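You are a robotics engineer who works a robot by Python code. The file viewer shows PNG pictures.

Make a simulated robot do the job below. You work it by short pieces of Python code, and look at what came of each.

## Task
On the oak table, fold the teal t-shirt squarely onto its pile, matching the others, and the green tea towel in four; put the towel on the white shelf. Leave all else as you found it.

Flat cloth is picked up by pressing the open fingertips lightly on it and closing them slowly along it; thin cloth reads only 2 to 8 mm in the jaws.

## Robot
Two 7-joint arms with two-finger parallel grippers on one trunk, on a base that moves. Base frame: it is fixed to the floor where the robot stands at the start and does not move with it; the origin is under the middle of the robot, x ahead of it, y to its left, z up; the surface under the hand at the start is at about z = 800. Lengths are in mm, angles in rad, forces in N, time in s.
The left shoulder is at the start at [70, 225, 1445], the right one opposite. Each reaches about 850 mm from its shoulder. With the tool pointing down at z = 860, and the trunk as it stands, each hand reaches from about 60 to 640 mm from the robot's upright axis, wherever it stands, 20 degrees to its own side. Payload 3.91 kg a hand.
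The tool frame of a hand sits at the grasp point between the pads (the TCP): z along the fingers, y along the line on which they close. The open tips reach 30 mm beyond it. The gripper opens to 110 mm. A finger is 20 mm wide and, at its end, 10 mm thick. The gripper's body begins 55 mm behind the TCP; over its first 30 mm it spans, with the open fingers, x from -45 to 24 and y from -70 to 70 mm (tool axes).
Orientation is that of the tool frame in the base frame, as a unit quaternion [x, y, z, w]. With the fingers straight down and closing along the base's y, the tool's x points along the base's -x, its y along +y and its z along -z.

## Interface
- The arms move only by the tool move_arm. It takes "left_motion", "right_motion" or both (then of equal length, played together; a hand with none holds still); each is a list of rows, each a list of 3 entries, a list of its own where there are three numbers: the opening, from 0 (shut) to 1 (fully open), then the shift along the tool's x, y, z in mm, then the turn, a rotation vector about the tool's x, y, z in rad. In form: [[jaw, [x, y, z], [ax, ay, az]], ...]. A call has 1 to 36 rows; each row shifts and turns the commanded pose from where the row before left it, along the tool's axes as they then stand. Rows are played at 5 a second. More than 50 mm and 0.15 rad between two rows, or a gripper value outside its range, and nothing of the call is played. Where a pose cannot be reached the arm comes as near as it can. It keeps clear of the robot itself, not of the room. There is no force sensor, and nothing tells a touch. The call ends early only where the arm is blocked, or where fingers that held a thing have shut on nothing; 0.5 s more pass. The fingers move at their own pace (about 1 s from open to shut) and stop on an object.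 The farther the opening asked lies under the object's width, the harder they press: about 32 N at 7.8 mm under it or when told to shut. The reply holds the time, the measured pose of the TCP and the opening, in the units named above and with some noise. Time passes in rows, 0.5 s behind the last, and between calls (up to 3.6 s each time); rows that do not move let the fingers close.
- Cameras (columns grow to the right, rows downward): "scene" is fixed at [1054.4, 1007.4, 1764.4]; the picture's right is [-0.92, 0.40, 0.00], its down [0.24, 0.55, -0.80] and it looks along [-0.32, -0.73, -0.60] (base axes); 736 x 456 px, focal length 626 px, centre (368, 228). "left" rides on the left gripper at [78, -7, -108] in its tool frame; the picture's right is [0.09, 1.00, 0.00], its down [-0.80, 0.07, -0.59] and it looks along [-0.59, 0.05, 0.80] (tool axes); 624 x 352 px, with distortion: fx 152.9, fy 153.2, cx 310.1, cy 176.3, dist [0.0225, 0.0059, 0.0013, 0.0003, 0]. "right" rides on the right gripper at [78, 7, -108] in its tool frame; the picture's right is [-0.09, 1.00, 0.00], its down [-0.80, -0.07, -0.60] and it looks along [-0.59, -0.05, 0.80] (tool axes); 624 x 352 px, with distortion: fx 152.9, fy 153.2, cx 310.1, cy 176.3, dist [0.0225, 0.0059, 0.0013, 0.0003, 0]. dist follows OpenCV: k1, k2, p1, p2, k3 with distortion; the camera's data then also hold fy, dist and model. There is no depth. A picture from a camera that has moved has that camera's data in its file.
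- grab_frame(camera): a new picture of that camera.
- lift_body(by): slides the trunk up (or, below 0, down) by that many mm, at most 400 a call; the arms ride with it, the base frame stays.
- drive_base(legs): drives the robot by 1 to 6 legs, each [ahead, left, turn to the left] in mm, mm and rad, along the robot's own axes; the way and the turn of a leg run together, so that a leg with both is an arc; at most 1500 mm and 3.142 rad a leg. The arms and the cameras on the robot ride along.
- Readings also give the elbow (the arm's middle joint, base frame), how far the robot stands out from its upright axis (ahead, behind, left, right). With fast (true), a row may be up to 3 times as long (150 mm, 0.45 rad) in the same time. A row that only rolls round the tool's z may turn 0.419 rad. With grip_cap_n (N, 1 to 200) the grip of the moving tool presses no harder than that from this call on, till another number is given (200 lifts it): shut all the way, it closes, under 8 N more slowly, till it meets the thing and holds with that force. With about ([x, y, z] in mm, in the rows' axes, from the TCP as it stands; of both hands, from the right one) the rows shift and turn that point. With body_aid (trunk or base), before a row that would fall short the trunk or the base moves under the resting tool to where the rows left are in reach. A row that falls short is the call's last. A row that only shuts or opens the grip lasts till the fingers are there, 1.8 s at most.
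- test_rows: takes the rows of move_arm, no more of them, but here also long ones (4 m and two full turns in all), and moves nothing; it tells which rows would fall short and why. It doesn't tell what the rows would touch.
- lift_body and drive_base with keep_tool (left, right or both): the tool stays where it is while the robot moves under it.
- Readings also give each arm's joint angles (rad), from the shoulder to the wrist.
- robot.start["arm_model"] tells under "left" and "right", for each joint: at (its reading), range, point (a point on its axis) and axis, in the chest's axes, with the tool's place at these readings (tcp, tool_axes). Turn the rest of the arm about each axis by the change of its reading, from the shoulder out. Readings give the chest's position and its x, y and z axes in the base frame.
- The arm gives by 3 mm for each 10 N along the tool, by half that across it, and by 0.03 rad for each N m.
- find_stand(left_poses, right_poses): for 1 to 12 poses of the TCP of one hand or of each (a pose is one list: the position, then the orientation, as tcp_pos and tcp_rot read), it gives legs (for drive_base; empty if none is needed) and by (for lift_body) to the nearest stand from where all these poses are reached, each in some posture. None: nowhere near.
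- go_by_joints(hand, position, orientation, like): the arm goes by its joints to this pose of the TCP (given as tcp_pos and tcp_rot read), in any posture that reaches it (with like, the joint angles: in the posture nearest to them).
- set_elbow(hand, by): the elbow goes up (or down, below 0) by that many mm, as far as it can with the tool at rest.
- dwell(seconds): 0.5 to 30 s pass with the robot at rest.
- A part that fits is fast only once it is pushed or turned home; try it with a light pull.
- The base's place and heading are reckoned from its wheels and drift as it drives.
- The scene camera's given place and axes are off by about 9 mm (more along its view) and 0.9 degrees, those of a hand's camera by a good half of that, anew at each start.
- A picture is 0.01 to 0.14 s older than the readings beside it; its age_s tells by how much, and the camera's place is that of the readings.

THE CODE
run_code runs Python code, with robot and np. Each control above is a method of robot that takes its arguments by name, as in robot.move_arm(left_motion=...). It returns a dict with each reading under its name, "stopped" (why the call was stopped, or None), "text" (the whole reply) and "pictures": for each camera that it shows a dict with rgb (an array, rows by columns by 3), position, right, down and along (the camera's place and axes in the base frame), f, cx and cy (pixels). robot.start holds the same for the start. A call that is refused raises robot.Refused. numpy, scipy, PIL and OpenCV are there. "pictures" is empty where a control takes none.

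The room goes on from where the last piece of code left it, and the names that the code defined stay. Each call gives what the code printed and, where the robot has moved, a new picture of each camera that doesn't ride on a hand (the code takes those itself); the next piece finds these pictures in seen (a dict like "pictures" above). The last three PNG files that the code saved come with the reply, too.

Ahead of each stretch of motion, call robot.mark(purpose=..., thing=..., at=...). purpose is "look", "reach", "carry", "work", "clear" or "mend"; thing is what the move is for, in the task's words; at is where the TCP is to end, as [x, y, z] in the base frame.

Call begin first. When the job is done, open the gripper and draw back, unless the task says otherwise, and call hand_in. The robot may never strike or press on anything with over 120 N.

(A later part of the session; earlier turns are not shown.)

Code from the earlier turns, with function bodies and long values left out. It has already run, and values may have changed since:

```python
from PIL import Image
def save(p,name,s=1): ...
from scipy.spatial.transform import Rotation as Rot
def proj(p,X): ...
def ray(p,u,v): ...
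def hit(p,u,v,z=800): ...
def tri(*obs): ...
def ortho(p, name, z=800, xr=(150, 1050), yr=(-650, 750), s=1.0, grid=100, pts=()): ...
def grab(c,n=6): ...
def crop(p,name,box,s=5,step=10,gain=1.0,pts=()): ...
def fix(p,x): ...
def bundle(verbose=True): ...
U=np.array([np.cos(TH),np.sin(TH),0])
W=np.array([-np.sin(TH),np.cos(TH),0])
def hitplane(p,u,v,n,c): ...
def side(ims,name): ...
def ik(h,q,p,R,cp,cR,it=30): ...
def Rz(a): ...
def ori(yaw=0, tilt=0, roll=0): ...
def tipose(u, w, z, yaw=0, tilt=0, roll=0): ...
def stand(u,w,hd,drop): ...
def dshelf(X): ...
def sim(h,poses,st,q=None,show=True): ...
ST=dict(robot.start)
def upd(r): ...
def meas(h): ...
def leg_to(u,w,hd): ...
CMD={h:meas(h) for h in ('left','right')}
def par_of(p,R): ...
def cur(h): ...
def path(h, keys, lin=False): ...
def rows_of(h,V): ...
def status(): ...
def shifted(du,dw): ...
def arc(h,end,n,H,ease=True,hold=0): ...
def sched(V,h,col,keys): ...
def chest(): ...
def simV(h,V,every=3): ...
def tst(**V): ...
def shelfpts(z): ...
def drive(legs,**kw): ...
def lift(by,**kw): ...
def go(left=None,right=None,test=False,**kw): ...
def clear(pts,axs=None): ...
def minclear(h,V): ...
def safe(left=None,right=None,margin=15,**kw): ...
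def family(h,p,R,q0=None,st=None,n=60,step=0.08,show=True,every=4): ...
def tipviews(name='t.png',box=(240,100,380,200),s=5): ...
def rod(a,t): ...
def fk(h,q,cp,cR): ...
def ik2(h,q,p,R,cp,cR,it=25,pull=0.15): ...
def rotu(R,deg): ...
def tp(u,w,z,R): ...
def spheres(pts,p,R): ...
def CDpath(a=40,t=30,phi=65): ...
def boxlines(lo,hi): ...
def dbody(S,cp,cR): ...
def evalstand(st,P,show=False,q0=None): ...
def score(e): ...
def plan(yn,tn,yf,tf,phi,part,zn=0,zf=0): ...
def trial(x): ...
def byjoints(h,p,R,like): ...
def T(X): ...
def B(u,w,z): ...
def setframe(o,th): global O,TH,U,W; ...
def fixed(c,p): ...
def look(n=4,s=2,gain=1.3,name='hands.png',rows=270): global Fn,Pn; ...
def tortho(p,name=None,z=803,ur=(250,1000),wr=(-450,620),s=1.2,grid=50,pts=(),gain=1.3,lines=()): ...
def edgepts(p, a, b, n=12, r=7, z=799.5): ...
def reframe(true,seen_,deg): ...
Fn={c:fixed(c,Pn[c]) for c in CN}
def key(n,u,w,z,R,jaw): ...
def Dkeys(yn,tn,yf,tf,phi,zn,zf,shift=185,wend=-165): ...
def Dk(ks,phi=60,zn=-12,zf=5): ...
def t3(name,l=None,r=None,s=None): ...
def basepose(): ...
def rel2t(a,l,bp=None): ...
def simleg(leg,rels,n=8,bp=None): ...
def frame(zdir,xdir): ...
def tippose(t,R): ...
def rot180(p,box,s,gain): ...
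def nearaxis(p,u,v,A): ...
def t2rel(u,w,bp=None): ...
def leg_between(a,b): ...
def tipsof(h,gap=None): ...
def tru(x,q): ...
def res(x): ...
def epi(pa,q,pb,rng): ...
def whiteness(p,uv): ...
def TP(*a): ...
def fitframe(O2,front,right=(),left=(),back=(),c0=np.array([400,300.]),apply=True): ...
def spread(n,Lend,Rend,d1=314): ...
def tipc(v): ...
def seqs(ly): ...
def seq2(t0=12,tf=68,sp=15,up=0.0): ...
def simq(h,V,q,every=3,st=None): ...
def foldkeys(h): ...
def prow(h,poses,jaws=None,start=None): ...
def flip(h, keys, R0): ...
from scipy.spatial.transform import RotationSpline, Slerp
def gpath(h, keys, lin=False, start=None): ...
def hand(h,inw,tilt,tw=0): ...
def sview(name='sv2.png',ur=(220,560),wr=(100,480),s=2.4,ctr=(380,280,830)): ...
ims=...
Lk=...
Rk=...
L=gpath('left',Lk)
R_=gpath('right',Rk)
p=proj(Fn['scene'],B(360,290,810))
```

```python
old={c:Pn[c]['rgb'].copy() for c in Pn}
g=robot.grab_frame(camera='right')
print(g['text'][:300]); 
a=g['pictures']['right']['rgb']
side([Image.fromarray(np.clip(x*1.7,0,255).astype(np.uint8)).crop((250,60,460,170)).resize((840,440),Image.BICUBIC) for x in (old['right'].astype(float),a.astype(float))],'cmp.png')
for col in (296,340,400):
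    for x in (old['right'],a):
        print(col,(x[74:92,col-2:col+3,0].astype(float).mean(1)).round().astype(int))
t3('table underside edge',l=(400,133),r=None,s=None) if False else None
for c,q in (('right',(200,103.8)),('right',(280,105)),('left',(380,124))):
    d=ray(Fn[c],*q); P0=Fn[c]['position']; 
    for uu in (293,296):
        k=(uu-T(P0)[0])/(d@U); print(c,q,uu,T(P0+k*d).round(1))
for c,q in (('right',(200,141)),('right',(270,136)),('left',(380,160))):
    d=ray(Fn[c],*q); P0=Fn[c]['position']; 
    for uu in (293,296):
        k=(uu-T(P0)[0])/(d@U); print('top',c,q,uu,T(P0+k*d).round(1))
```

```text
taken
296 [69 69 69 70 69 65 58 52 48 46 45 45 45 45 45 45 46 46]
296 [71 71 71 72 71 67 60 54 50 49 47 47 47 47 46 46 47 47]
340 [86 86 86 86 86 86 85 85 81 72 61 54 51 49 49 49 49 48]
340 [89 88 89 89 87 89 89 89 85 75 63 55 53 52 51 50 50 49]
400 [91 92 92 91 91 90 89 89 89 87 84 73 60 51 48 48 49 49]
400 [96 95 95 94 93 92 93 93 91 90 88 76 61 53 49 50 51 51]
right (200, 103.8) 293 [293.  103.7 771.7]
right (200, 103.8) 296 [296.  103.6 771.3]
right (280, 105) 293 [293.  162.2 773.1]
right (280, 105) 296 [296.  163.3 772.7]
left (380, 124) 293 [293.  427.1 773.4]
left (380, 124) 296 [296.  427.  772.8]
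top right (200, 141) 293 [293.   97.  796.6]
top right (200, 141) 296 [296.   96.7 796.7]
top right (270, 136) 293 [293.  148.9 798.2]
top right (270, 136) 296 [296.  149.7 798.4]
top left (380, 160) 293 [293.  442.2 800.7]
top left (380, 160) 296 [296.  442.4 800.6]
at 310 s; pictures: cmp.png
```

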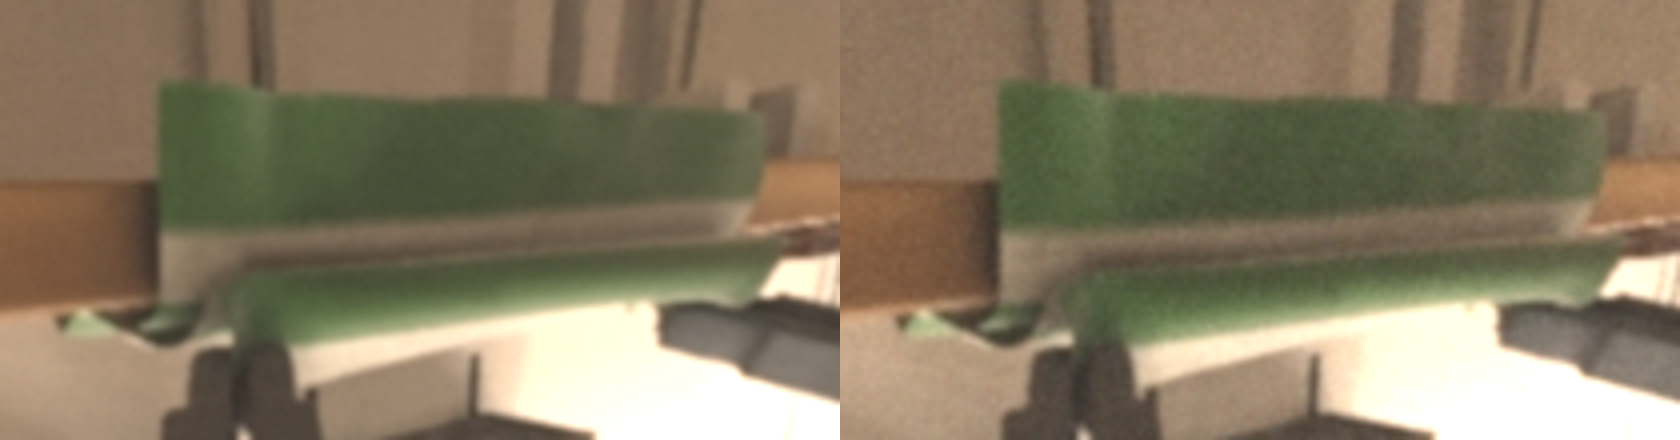

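```python
def sc(h,sp=15,up=0.0,roll=0):
    o=1 if h=='left' else -1
    z=(np.cos(np.radians(up))*np.cos(np.radians(sp)),-o*np.cos(np.radians(up))*np.sin(np.radians(sp)),np.sin(np.radians(up)))
    return frame(z,(0,o*np.cos(np.radians(roll)),-np.sin(np.radians(roll))))
for h in ('left','right'):
    R=CMD[h][1]; print(h,'x',np.round([R[:,0]@U,R[:,0]@W,R[2,0]],2),'y',np.round([R[:,1]@U,R[:,1]@W,R[2,1]],2),'angle to scoop',Rot.from_matrix(R.T@sc(h)).magnitude())
    print([ (round(j['range'][0],2),round(j['range'][1],2)) for j in robot.start['arm_model'][h]['joints']] if 'joints' in robot.start['arm_model'][h] else robot.start['arm_model'][h].keys())
def leftkeys(up=8,sp=15):
    return [(2,(285,388,817),hand('left',30,74,-20),0),(4,(283,389,815),hand('left',30,74,-20),24),(6,(278,391,813),hand('left',30,74,-20),24),(9,(245,402,806),hand('left',28,78,-10),26),(23,(240,392,783),sc('left',sp,up),72)]
for up in (0,10,20):
    print('up',up)
    L=gpath('left',leftkeys(up)+[(27,(315,378,787),sc('left',15,up),72),(32,(278,378,830),sc('left',15,up),72)])
    simq('left',L,ST['left_joint angles'],every=4)
    print(tst(left=L))
```

```text
left x [-0.42 -0.15 -0.89] y [ 0.38  0.87 -0.33] angle to scoop 1.90807487281988
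dict_keys(['at', 'range', 'point', 'axis', 'slides', 'tcp', 'tool_axes'])
right x [-0.27 -0.15 -0.95] y [-0.5   0.87 -0.  ] angle to scoop 1.5714815594712341
dict_keys(['at', 'range', 'point', 'axis', 'slides', 'tcp', 'tool_axes'])
up 0
4 q [ 0.55  0.92 -2.1   1.86  1.14 -0.13  1.1 ] err 0 m 0.33 elb [  76.  732. 1095.] j5 [ 40. 537. 889.] [577. 835.]
8 q [ 0.43  0.91 -2.08  1.81  1.26 -0.05  0.96] err 0 m 0.21 elb [  57.  728. 1081.] j5 [  2. 539. 874.] [613. 843.]
12 q [ 0.28  0.84 -1.98  1.74  1.34 -0.03  0.49] err 0 m 0.13 elb [  35.  714. 1059.] j5 [-21. 519. 858.] [635. 833.]
16 q [ 0.11  0.76 -1.8   1.64  1.37  0.02 -0.04] err 0 m 0.10 elb [   5.  694. 1036.] j5 [-35. 491. 838.] [649. 818.]
20 q [-0.04  0.66 -1.6   1.52  1.37  0.16 -0.53] err 0 m 0.10 elb [ -28.  670. 1017.] j5 [-44. 467. 816.] [662. 807.]
24 q [-0.12  0.58 -1.45  1.42  1.32  0.29 -0.88] err 0 m 0.15 elb [ -45.  649. 1006.] j5 [-34. 452. 800.] [659. 799.]
28 q [-0.03  0.56 -1.37  1.43  1.18  0.23 -0.9 ] err 0 m 0.28 elb [ -21.  644. 1001.] j5 [ 29. 444. 804.] [601. 788.]
32 q [-0.12  0.66 -1.38  1.66  1.22  0.23 -1.03] err 0 m 0.25 elb [ -42.  670. 1018.] j5 [ -7. 445. 845.] [614. 788.]
every row is in reach
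up 10
4 q [ 0.55  0.92 -2.1   1.86  1.14 -0.13  1.1 ] err 0 m 0.33 elb [  76.  732. 1095.] j5 [ 40. 537. 889.] [577. 835.]
8 q [ 0.43  0.91 -2.08  1.81  1.26 -0.05  0.96] err 0 m 0.21 elb [  57.  728. 1081.] j5 [  2. 539. 874.] [613. 843.]
12 q [ 0.23  0.81 -1.93  1.7   1.36 -0.01  0.47] err 0 m 0.10 elb [  27.  708. 1050.] j5 [-26. 511. 850.] [639. 829.]
16 q [-0.01  0.68 -1.65  1.54  1.39  0.14 -0.05] err 0 m 0.08 elb [ -20.  677. 1021.] j5 [-42. 475. 820.] [658. 812.]
20 q [-0.17  0.53 -1.4   1.34  1.38  0.39 -0.5 ] err 0 m 0.09 elb [ -59.  636. 1000.] j5 [-46. 447. 786.] [674. 802.]
24 q [-0.23  0.41 -1.21  1.19  1.32  0.61 -0.82] err 0 m 0.14 elb [-72. 604. 989.] j5 [-29. 433. 764.] [671. 798.]
28 q [-0.13  0.39 -1.16  1.21  1.18  0.55 -0.89] err 0 m 0.28 elb [-45. 600. 983.] j5 [ 33. 426. 770.] [613. 787.]
32 q [-0.23  0.52 -1.19  1.47  1.19  0.52 -1.01] err 0 m 0.27 elb [ -69.  634. 1001.] j5 [ -4. 432. 811.] [625. 787.]
every row is in reach
up 20
4 q [ 0.55  0.92 -2.1   1.86  1.14 -0.13  1.1 ] err 0 m 0.33 elb [  76.  732. 1095.] j5 [ 40. 537. 889.] [577. 835.]
8 q [ 0.43  0.91 -2.08  1.81  1.26 -0.05  0.96] err 0 m 0.21 elb [  57.  728. 1081.] j5 [  2. 539. 874.] [613. 843.]
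12 q [ 0.18  0.78 -1.88  1.66  1.39  0.02  0.46] err 0 m 0.08 elb [  18.  701. 1042.] j5 [-31. 502. 843.] [644. 825.]
16 q [-0.12  0.6  -1.5   1.44  1.4   0.27 -0.05] err 0 m 0.07 elb [ -45.  654. 1008.] j5 [-46. 455. 802.] [667. 805.]
20 q [-0.27  0.35 -1.15  1.13  1.38  0.67 -0.43] err 0 m 0.08 elb [-84. 587. 986.] j5 [-40. 421. 758.] [684. 788.]
24 q [-0.28  0.15 -0.86  0.9   1.32  1.05 -0.71] err 0 m 0.14 elb [-84. 532. 975.] j5 [ -8. 404. 731.] [679. 771.]
28 q [-0.17  0.17 -0.88  0.93  1.18  0.95 -0.83] err 0 m 0.27 elb [-52. 536. 969.] j5 [ 50. 402. 739.] [623. 769.]
32 q [-0.28  0.34 -0.99  1.26  1.19  0.84 -0.96] err 0 m 0.28 elb [-85. 585. 985.] j5 [  9. 413. 778.] [632. 780.]
every row is in reach
at 316 s; pictures: scene
```

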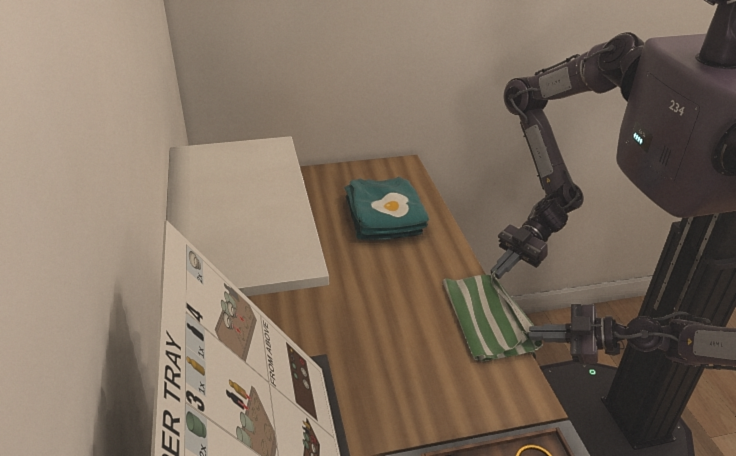

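```python
Lk=[(2,(285,389,817),hand('left',30,74,-20),0),(4,(283,390,815),hand('left',30,74,-20),24),(6,(277,392,813),hand('left',30,74,-20),24),(10,(246,402,803),hand('left',28,79,-4),30)]
Rk=[(4,(274,181,812),hand('right',30,76),0),(10,(268,180,808),hand('right',30,78),0)]
L=gpath('left',Lk); R_=gpath('right',Rk)
robot.mark(purpose='clear',thing='green tea towel',at=[float(x) for x in tipose(*L[-1][:6])[0]])
r=safe(L,R_)
look(4)
sview()
```

```text
every row is in reach {'left': array([569., 834.]), 'right': array([572., 198.])}
left 10 rows, max step 11.6 mm 0.072 rad
right 10 rows, max step 6.5 mm 0.017 rad
left cmd [246.  402.  793.2  -7.9  78.3  19.7  30. ] meas [247.4 401.7 791.9  -7.4  78.6  20.1] open 30.4 q [ 0.28  0.89 -1.94  1.74  1.25  0.05  0.78] elb [  32.  725. 1068.]
right cmd [268.  180.  798.2  30.   78.   -0.    0. ] meas [269.4 179.  797.9  30.1  78.3   0. ] open 2.4 q [ 0.42  0.86 -2.04  1.77  1.24 -0.05  0.72] elb [  70. -161. 1069.]
at 322 s; pictures: scene, hands.png, sv2.png
```

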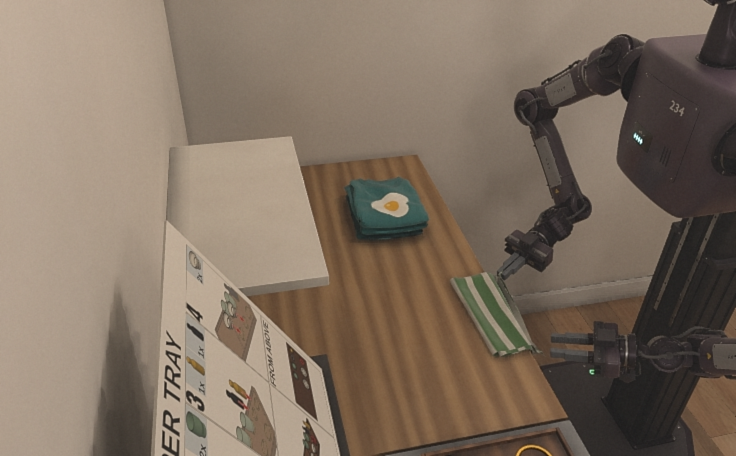

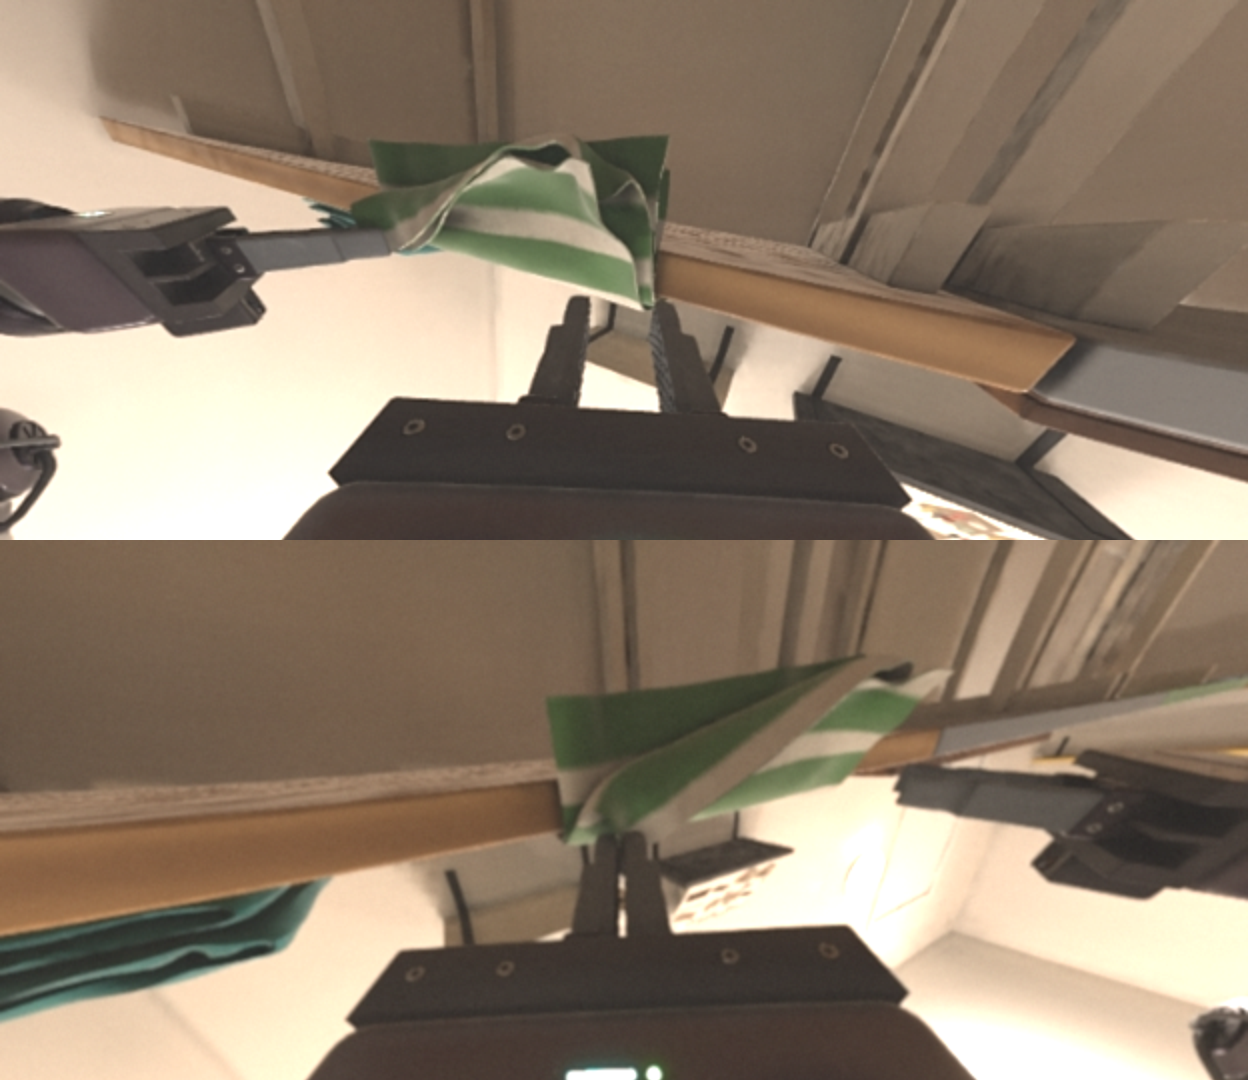

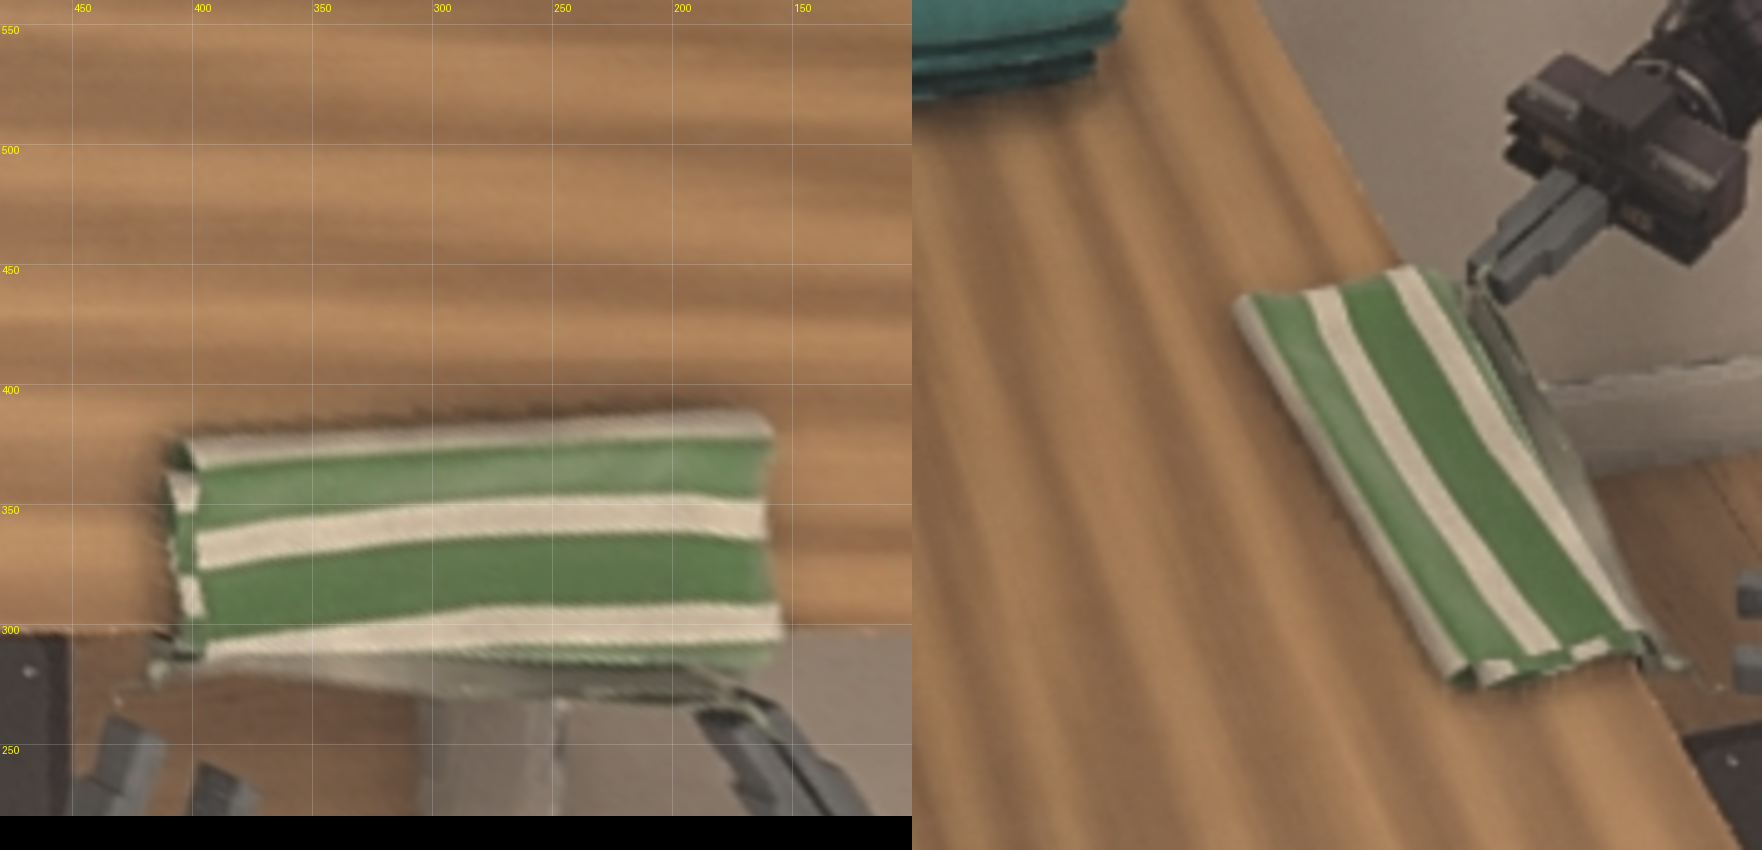

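```python
p=proj(Fn['scene'],B(330,290,800)); box=(int(p[0])-60,int(p[1])-55,int(p[0])+65,int(p[1])+55)
crop(Pn['scene'],'a.png',box,s=7,gain=1.3); crop(seen['scene'],'b.png',box,s=7,gain=1.3)
side([Image.open('a.png'),Image.open('b.png')],'cs.png')
crop(Pn['left'],'cl.png',(165,55,355,165),s=7,gain=1.5)
crop(Pn['right'],'cr.png',(260,45,490,165),s=6,gain=1.7)
t3('bottom right corner',l=(185,70),r=(273.5,78.5))
t3('top left corner',l=(294,80),r=(475,66))
```

```text
bottom right corner [282.9 156.7 739.7] [[-0.1, -0.2], [0.1, 0.3]]
top left corner [233.7 382.3 739. ] [[-0.0, 1.2], [0.5, -0.9]]
at 322 s; pictures: cs.png, cl.png, cr.png
```

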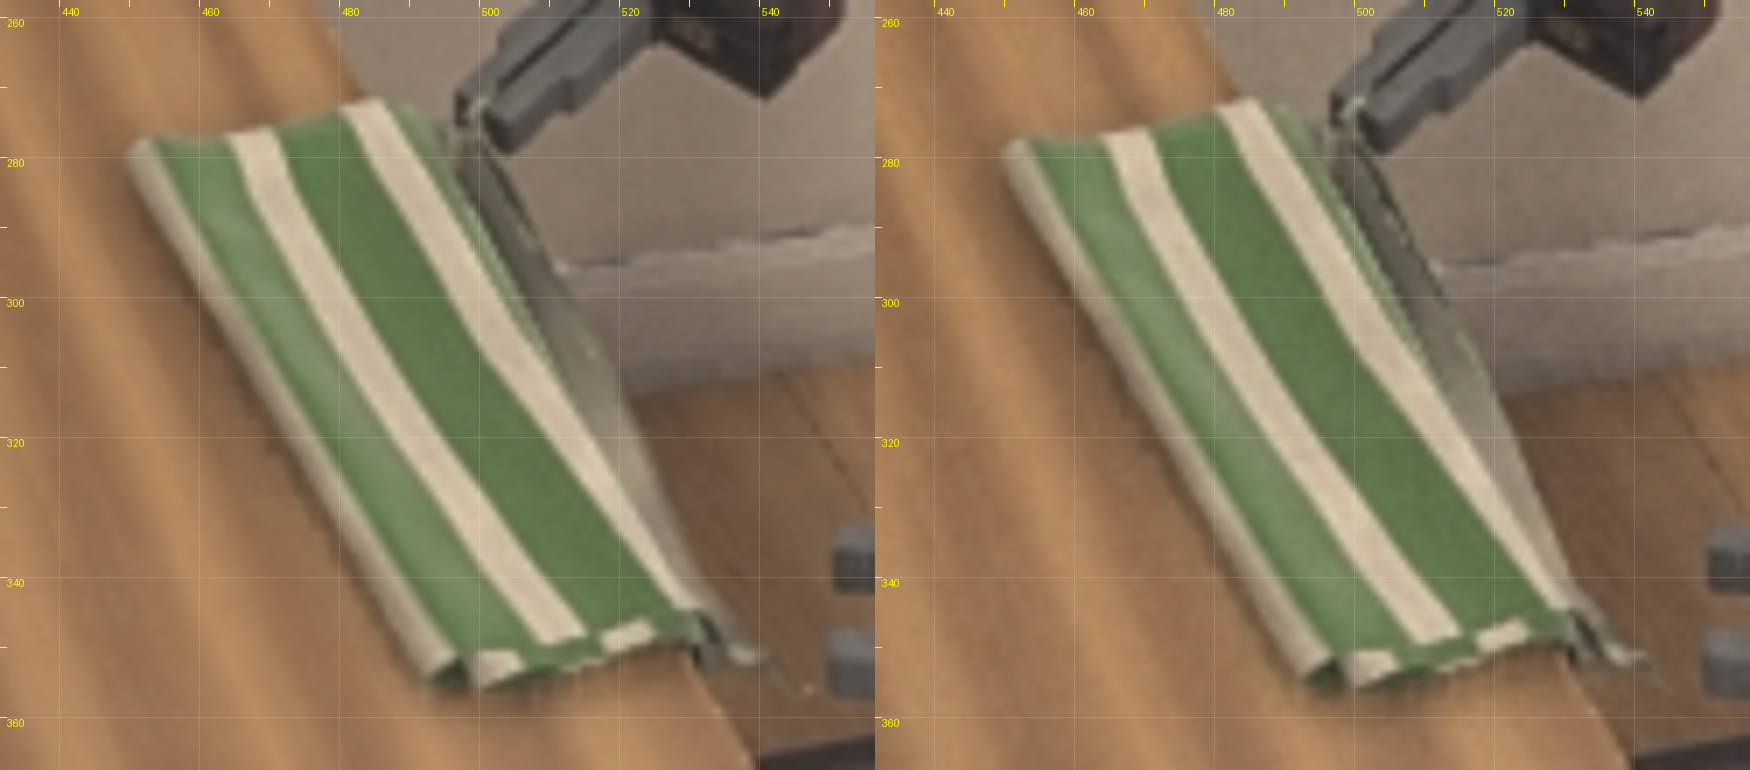

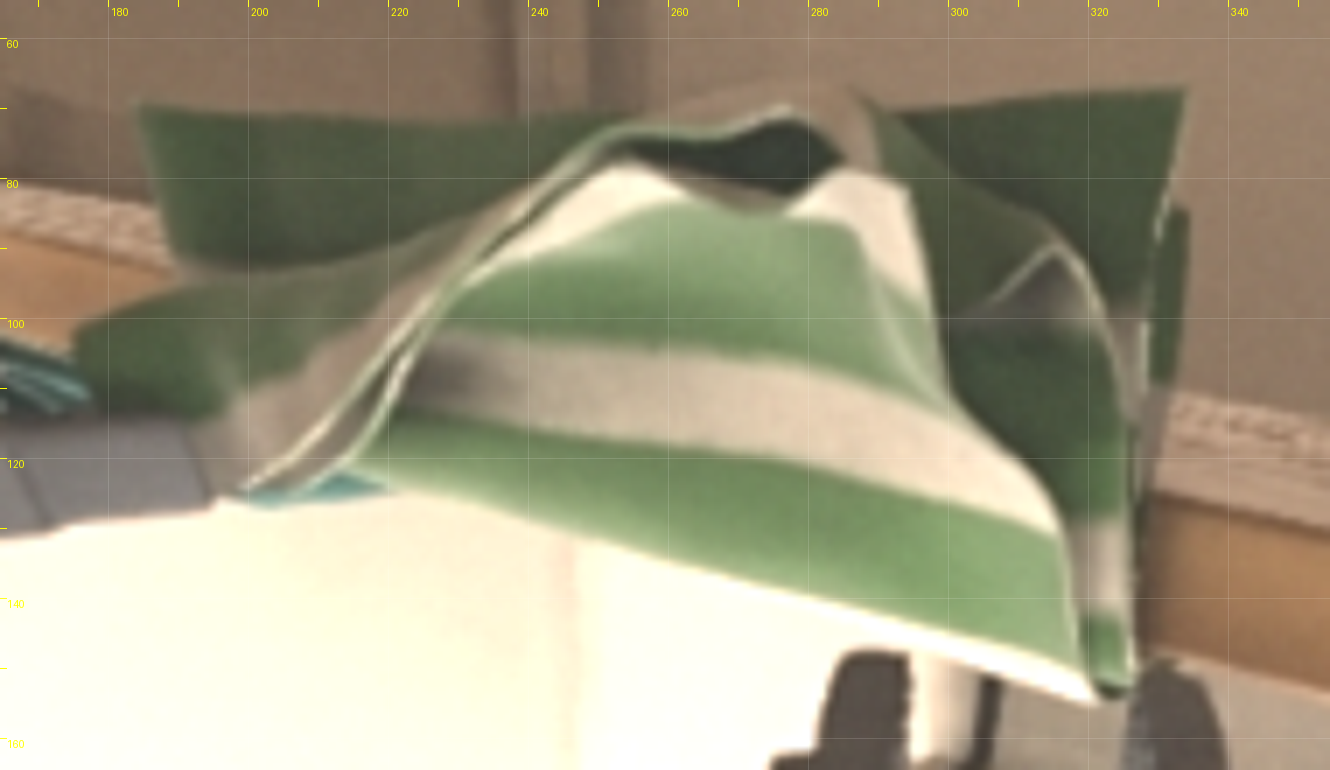

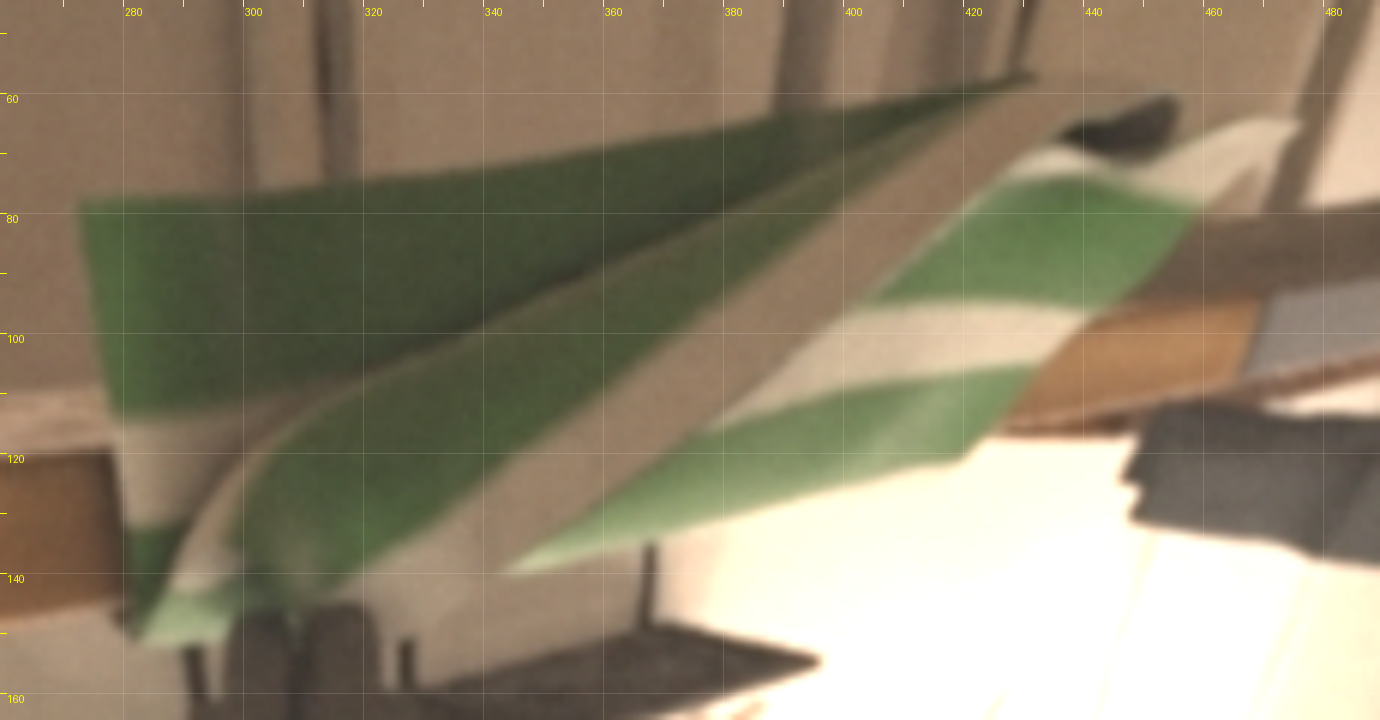

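```python
def pin(h,t=0,r=0,yaw=0):
    # fingers down; t: tips toward +u, r: tips inward; yaw: turn about the vertical (to the left positive)
    o=1 if h=='left' else -1; t,r,y=np.radians([t,r,yaw])
    z=np.array([np.sin(t)*np.cos(r),-o*np.sin(r),-np.cos(t)*np.cos(r)]); x=np.array([0,o,0.])
    Q=Rot.from_rotvec([0,0,y]).as_matrix()
    return frame(tuple(Q@z),tuple(Q@x))
def handpts(h,v):
    p,R=tipose(*v[:6]); j=v[6]/2; o=-7 if h=='left' else 7
    P=[(x,y,z) for x in(-45,24) for y in(-70,70) for z in(-55,-85)]+[(x,o+y,z) for x in(60,100) for y in(-25,25) for z in(-90,-130)]+[(x,s*y,30) for x in(-10,10) for s in(-1,1) for y in(j,j+10)]
    return T(p+np.array(P)@R.T)
def tablegap(h,V):
    out=[]
    for v in V:
        P=handpts(h,v); d=np.hypot(np.maximum(293-P[:,0],0),np.maximum(np.maximum(P[:,2]-800,772-P[:,2]),0))
        out.append((round(d[:16].min()),round(d[16:].min())))
    return out
Rp=pin('left',-2,2,-2)
print(Rot.from_matrix(CMD['left'][1].T@Rp).magnitude())
Rs=Slerp([0,1],Rot.from_matrix([CMD['left'][1],Rp]))
Lk=[(4,(262,398,850),Rs(4/15).as_matrix(),36),(9,(330,378,875),Rs(9/15).as_matrix(),44),(15,(369,362,835),Rp,44)]
L=gpath('left',Lk)
print(tablegap('left',L))
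q=simq('left',L,ST['left_joint angles'])
print(T(hit(Fn['scene'],494,356,803)),T(hit(Fn['scene'],451,279,803)))
```

```text
1.7429328714375008
[(87, 36), (84, 37), (86, 41), (92, 47), (100, 52), (111, 59), (110, 61), (115, 63), (125, 65), (136, 65), (136, 63), (135, 59), (132, 53), (128, 45), (117, 34)]
3 q [ 0.57  1.2  -2.01  2.13  0.8  -0.14  0.61] err 0 m 0.38 elb [  43.  776. 1155.] j5 [ 45. 568. 960.] [566. 857.]
6 q [ 0.89  1.32 -1.89  2.28  0.13 -0.37  0.76] err 0 m 0.24 elb [  50.  789. 1202.] j5 [ 140.  571. 1040.] [490. 848.]
9 q [ 1.19  1.1  -1.72  2.17 -0.61 -0.38  1.12] err 0 m 0.35 elb [ 122.  763. 1205.] j5 [ 254.  526. 1114.] [404. 818.]
12 q [ 1.34  0.78 -1.7   1.92 -1.03 -0.24  1.19] err 0 m 0.43 elb [ 202.  703. 1211.] j5 [ 331.  457. 1144.] [336. 780.]
15 q [ 1.41  0.44 -1.81  1.57 -1.25 -0.09  1.08] err 0 m 0.22 elb [ 259.  615. 1217.] j5 [ 386.  375. 1129.] [281. 735.]
[375.079 408.294 803.   ] [384.157 162.94  803.   ]
at 322 s; pictures: none, as the robot has not moved
```

```python
robot.mark(purpose='reach',thing='green tea towel',at=[float(x) for x in B(369,362,829)])
r=go(L,None)
look(3)
ims=[tortho(Fn[c],None,z=z,ur=(270,430),wr=(130,450),s=3.0,grid=20,gain=g) for c,g,z in (('left',1.4,805),('scene',1.3,805))]
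side(ims,'o3.png')
crop(Pn['left'],'cl.png',(200,40,420,180),s=6,gain=1.5)
```

```text
left 15 rows, max step 20.8 mm 0.116 rad
left cmd [369.  362.  834.7 -91.9   2.    2.   44. ] meas [370.4 361.4 833.6 -92.1   2.2   1.6] open 43.3 q [ 1.37  0.45 -1.75  1.58 -1.28 -0.14  1.06] elb [ 256.  620. 1207.]
right cmd [268.  180.  798.2  30.   78.   -0.    0. ] meas [268.9 178.8 798.1  30.1  78.3   0. ] open 2.4 q [ 0.41  0.86 -2.04  1.77  1.25 -0.04  0.72] elb [  69. -160. 1070.]
at 326 s; pictures: scene, hands.png, o3.png, cl.png
```

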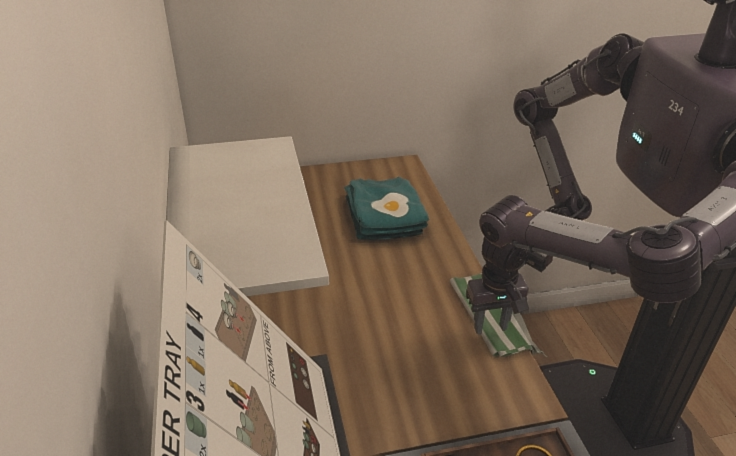

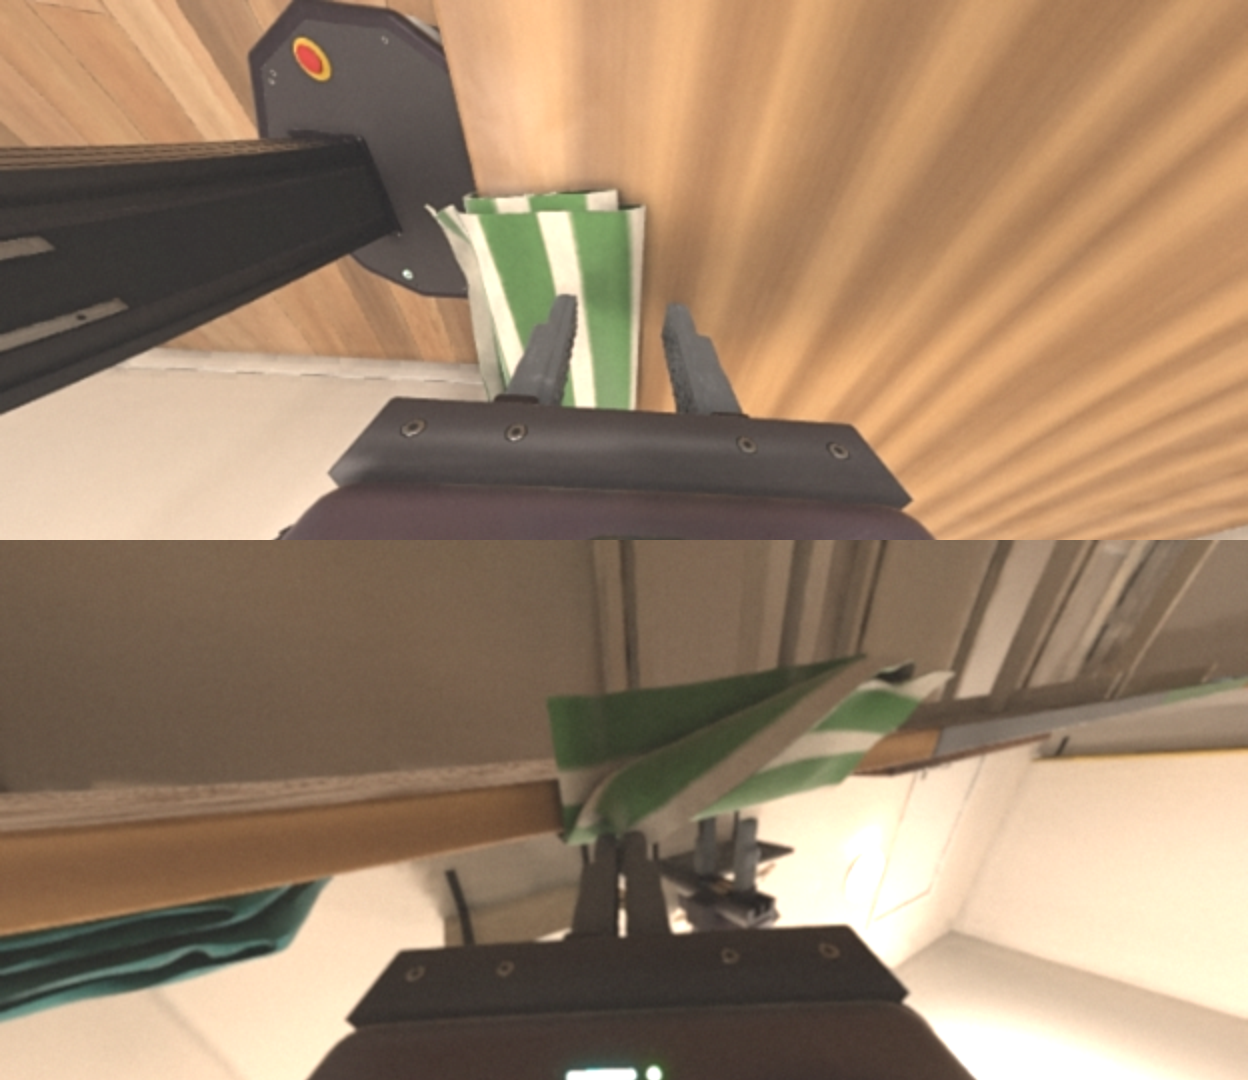

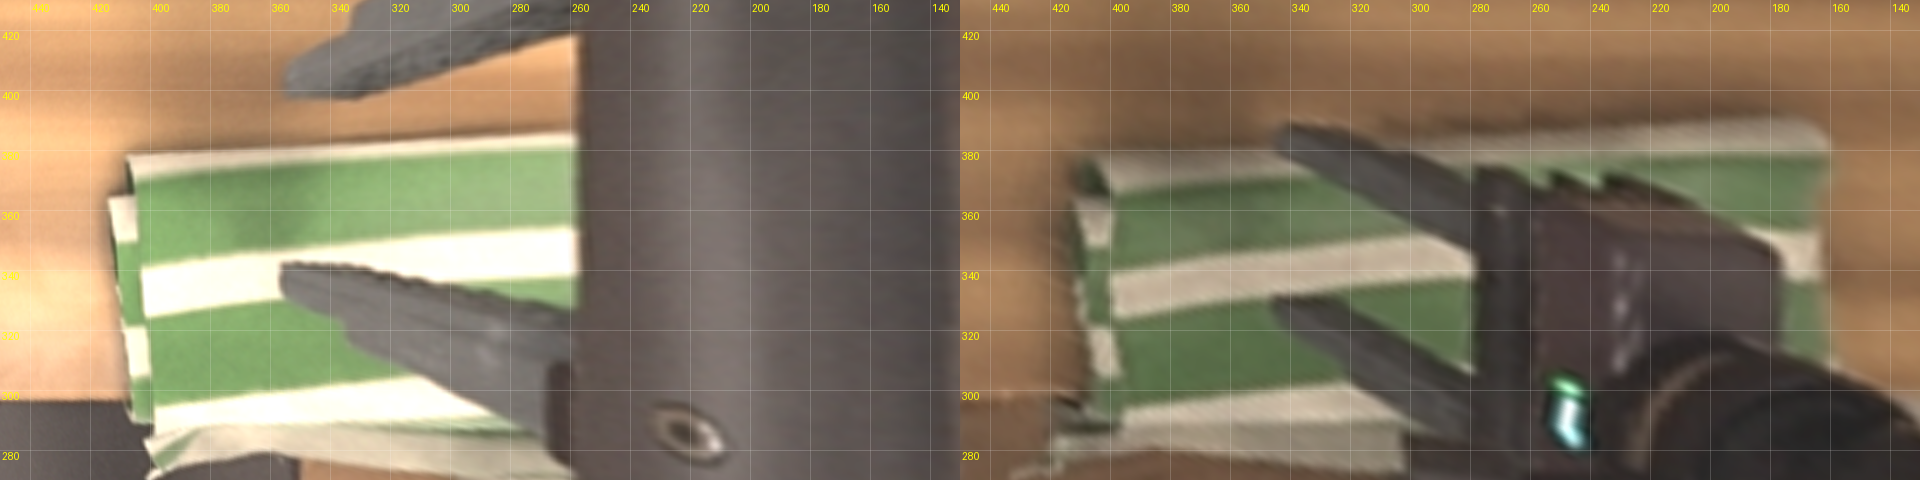

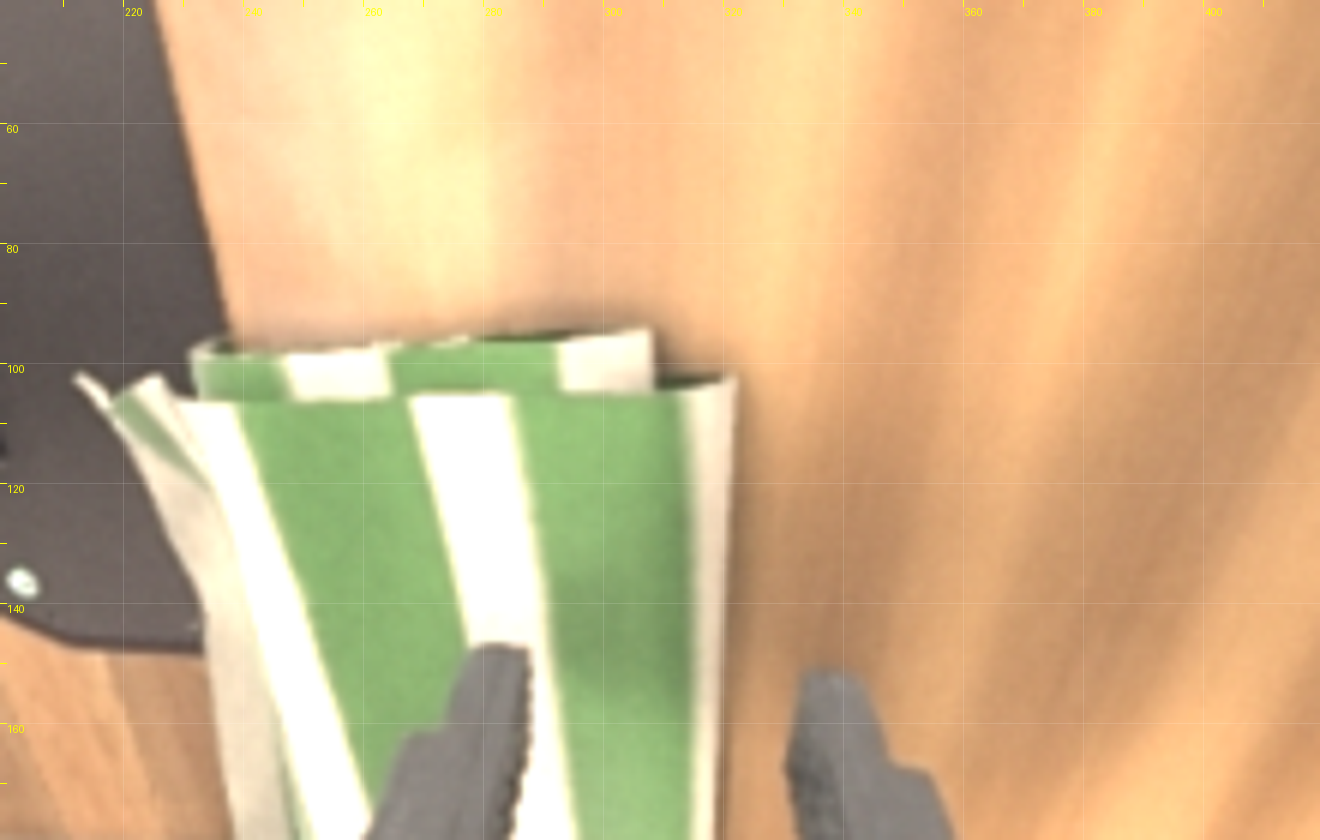

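```python
for nm,q,z in (('inner corner',(308.0,94.5),804),('outer corner',(322.3,102.2),807),('L1 edge',(312,102.8),801),('L4 edge a',(305,104.7),810),('L4 edge b',(285,105),808),('L3 edge',(285,96),805)):
    print(nm,T(hit(Fn['left'],*q,z)).round(1))
Rp=pin('left',0,-3,3.5)
L=gpath('left',[(3,(359,410,828),Rp,28),(5,(357,417.5,815),Rp,28)])
simq('left',L,ST['left_joint angles'],every=5)
robot.mark(purpose='mend',thing='green tea towel',at=[float(x) for x in B(357,417,829)])
r=go(L,None)
look(4,name=None)
crop(Pn['left'],'cl.png',(250,110,370,190),s=10,gain=1.4)
ims=[tortho(Fn['left'],None,z=z,ur=(300,410),wr=(370,450),s=7,grid=10,gain=1.4) for z in (802,809)]
side(ims,'o3.png'); print(T(Fn['left']['position']))
```

```text
inner corner [364.2 413.9 804. ]
outer corner [378.4 408.7 807. ]
L1 edge [368.5 406.2 801. ]
L4 edge a [361.8 406.1 810. ]
L4 edge b [342.2 404.2 808. ]
L3 edge [342.1 411.5 805. ]
5 q [ 1.41  0.54 -1.89  1.65 -1.23 -0.19  1.16] err 0 m 0.24 elb [ 248.  642. 1218.] j5 [ 370.  408. 1109.] [297. 773.]
left 5 rows, max step 21.2 mm 0.044 rad
left cmd [357.  417.5 814.5 -86.5  -3.    0.   28. ] meas [358.8 417.3 813.  -86.7  -2.9  -0.2] open 28.3 q [ 1.41  0.54 -1.89  1.66 -1.23 -0.2   1.16] elb [ 246.  644. 1217.]
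right cmd [268.  180.  798.2  30.   78.   -0.    0. ] meas [269.5 178.7 798.   29.7  78.3  -0.3] open 2.4 q [ 0.41  0.86 -2.04  1.77  1.25 -0.05  0.72] elb [  69. -161. 1069.]
[345.716 487.376 954.465]
at 327 s; pictures: scene, cl.png, o3.png
```

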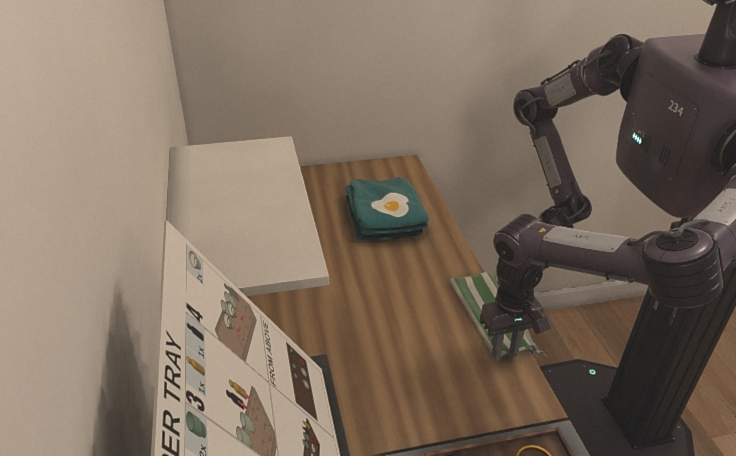

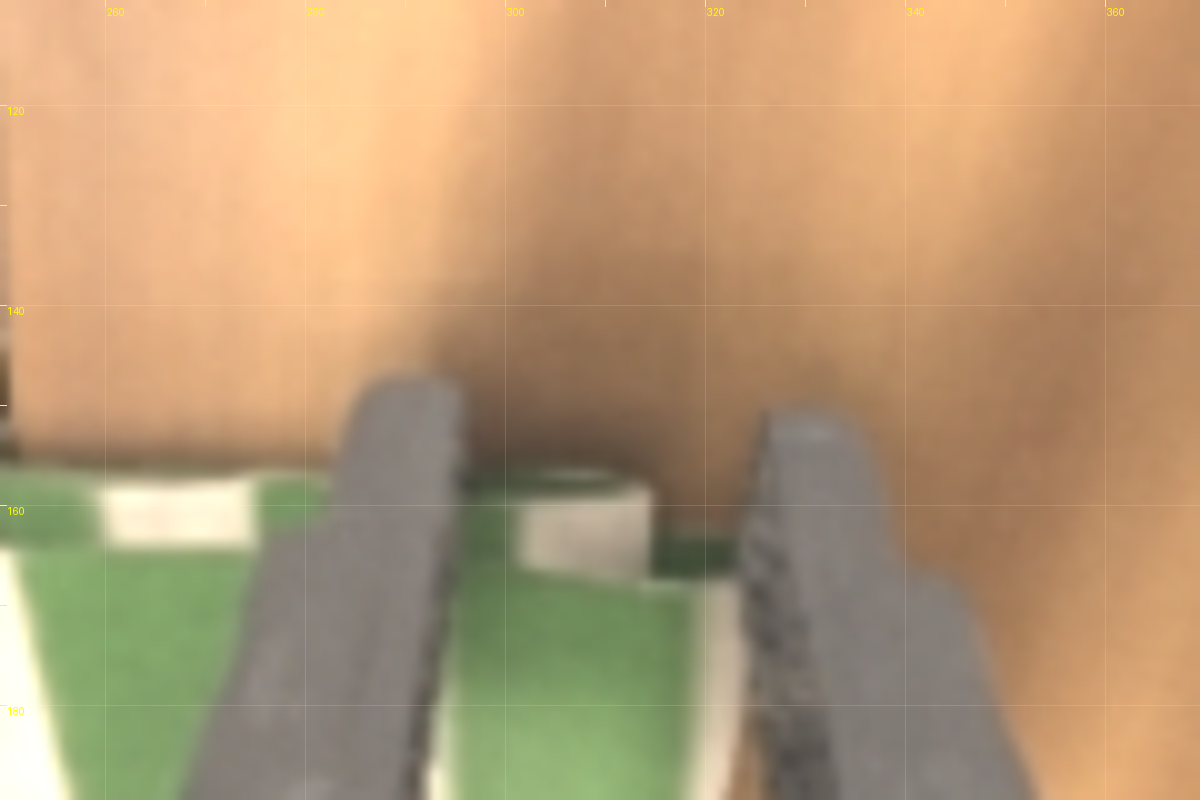

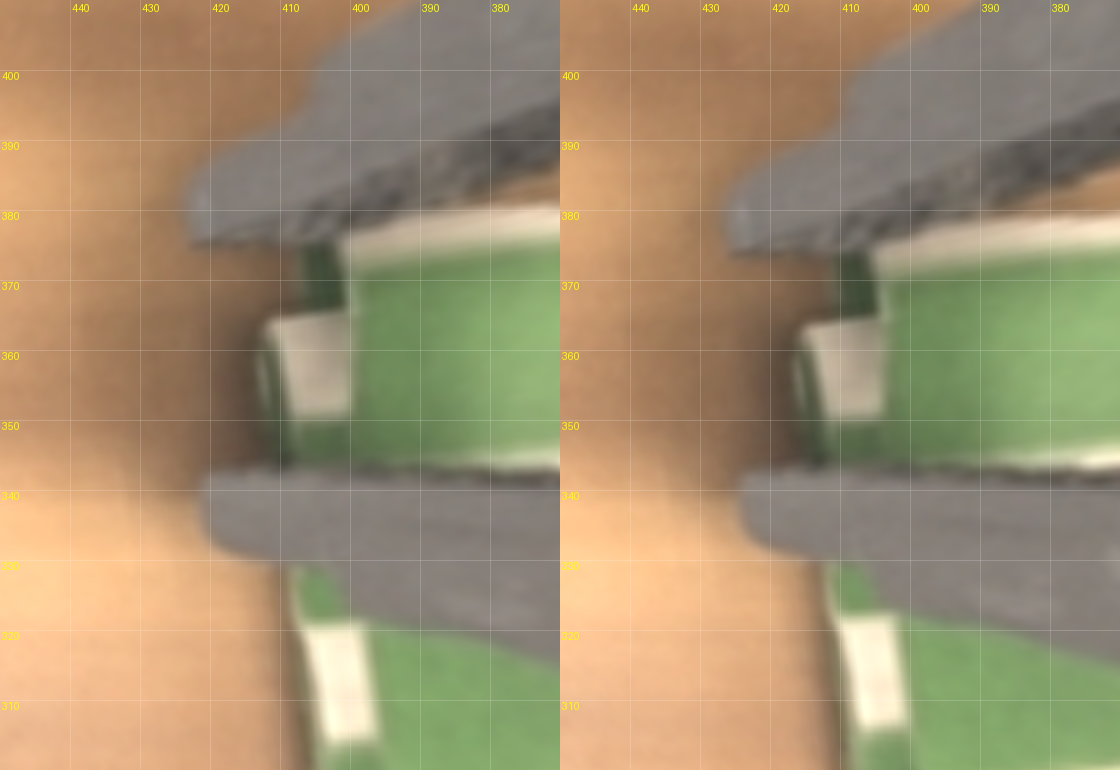

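```python
L=gpath('left',[(2,(355.5,418,803),Rp,28),(3,(355.5,418,799.3),Rp,28),(4,(355.5,418,799.3),Rp,22),(5,(355.5,418,799.3),Rp,14),(6,(355.5,418,799.3),Rp,6),(7,(355.5,418,799.3),Rp,0),(9,(355.5,418,799.3),Rp,0)],lin=True)
r=go(L,None)
look(4,name=None)
crop(Pn['left'],'cl.png',(230,110,370,190),s=9,gain=1.4)
p=proj(Fn['scene'],B(350,380,800)); box=(int(p[0])-50,int(p[1])-50,int(p[0])+50,int(p[1])+30)
crop(Pn['scene'],'cs.png',box,s=9,gain=1.3)
```

```text
left 9 rows, max step 6.1 mm 0.000 rad
left cmd [355.5 418.  798.8 -86.5  -3.    0.    0. ] meas [359.5 416.8 802.6 -86.4  -2.9  -0.4] open 7.4 q [ 1.39  0.53 -1.89  1.64 -1.21 -0.21  1.15] elb [ 247.  642. 1211.]
right cmd [268.  180.  798.2  30.   78.   -0.    0. ] meas [269.1 178.5 798.1  29.7  78.3  -0.3] open 2.4 q [ 0.41  0.86 -2.04  1.77  1.24 -0.05  0.72] elb [  69. -161. 1069.]
at 331 s; pictures: scene, cl.png, cs.png
```

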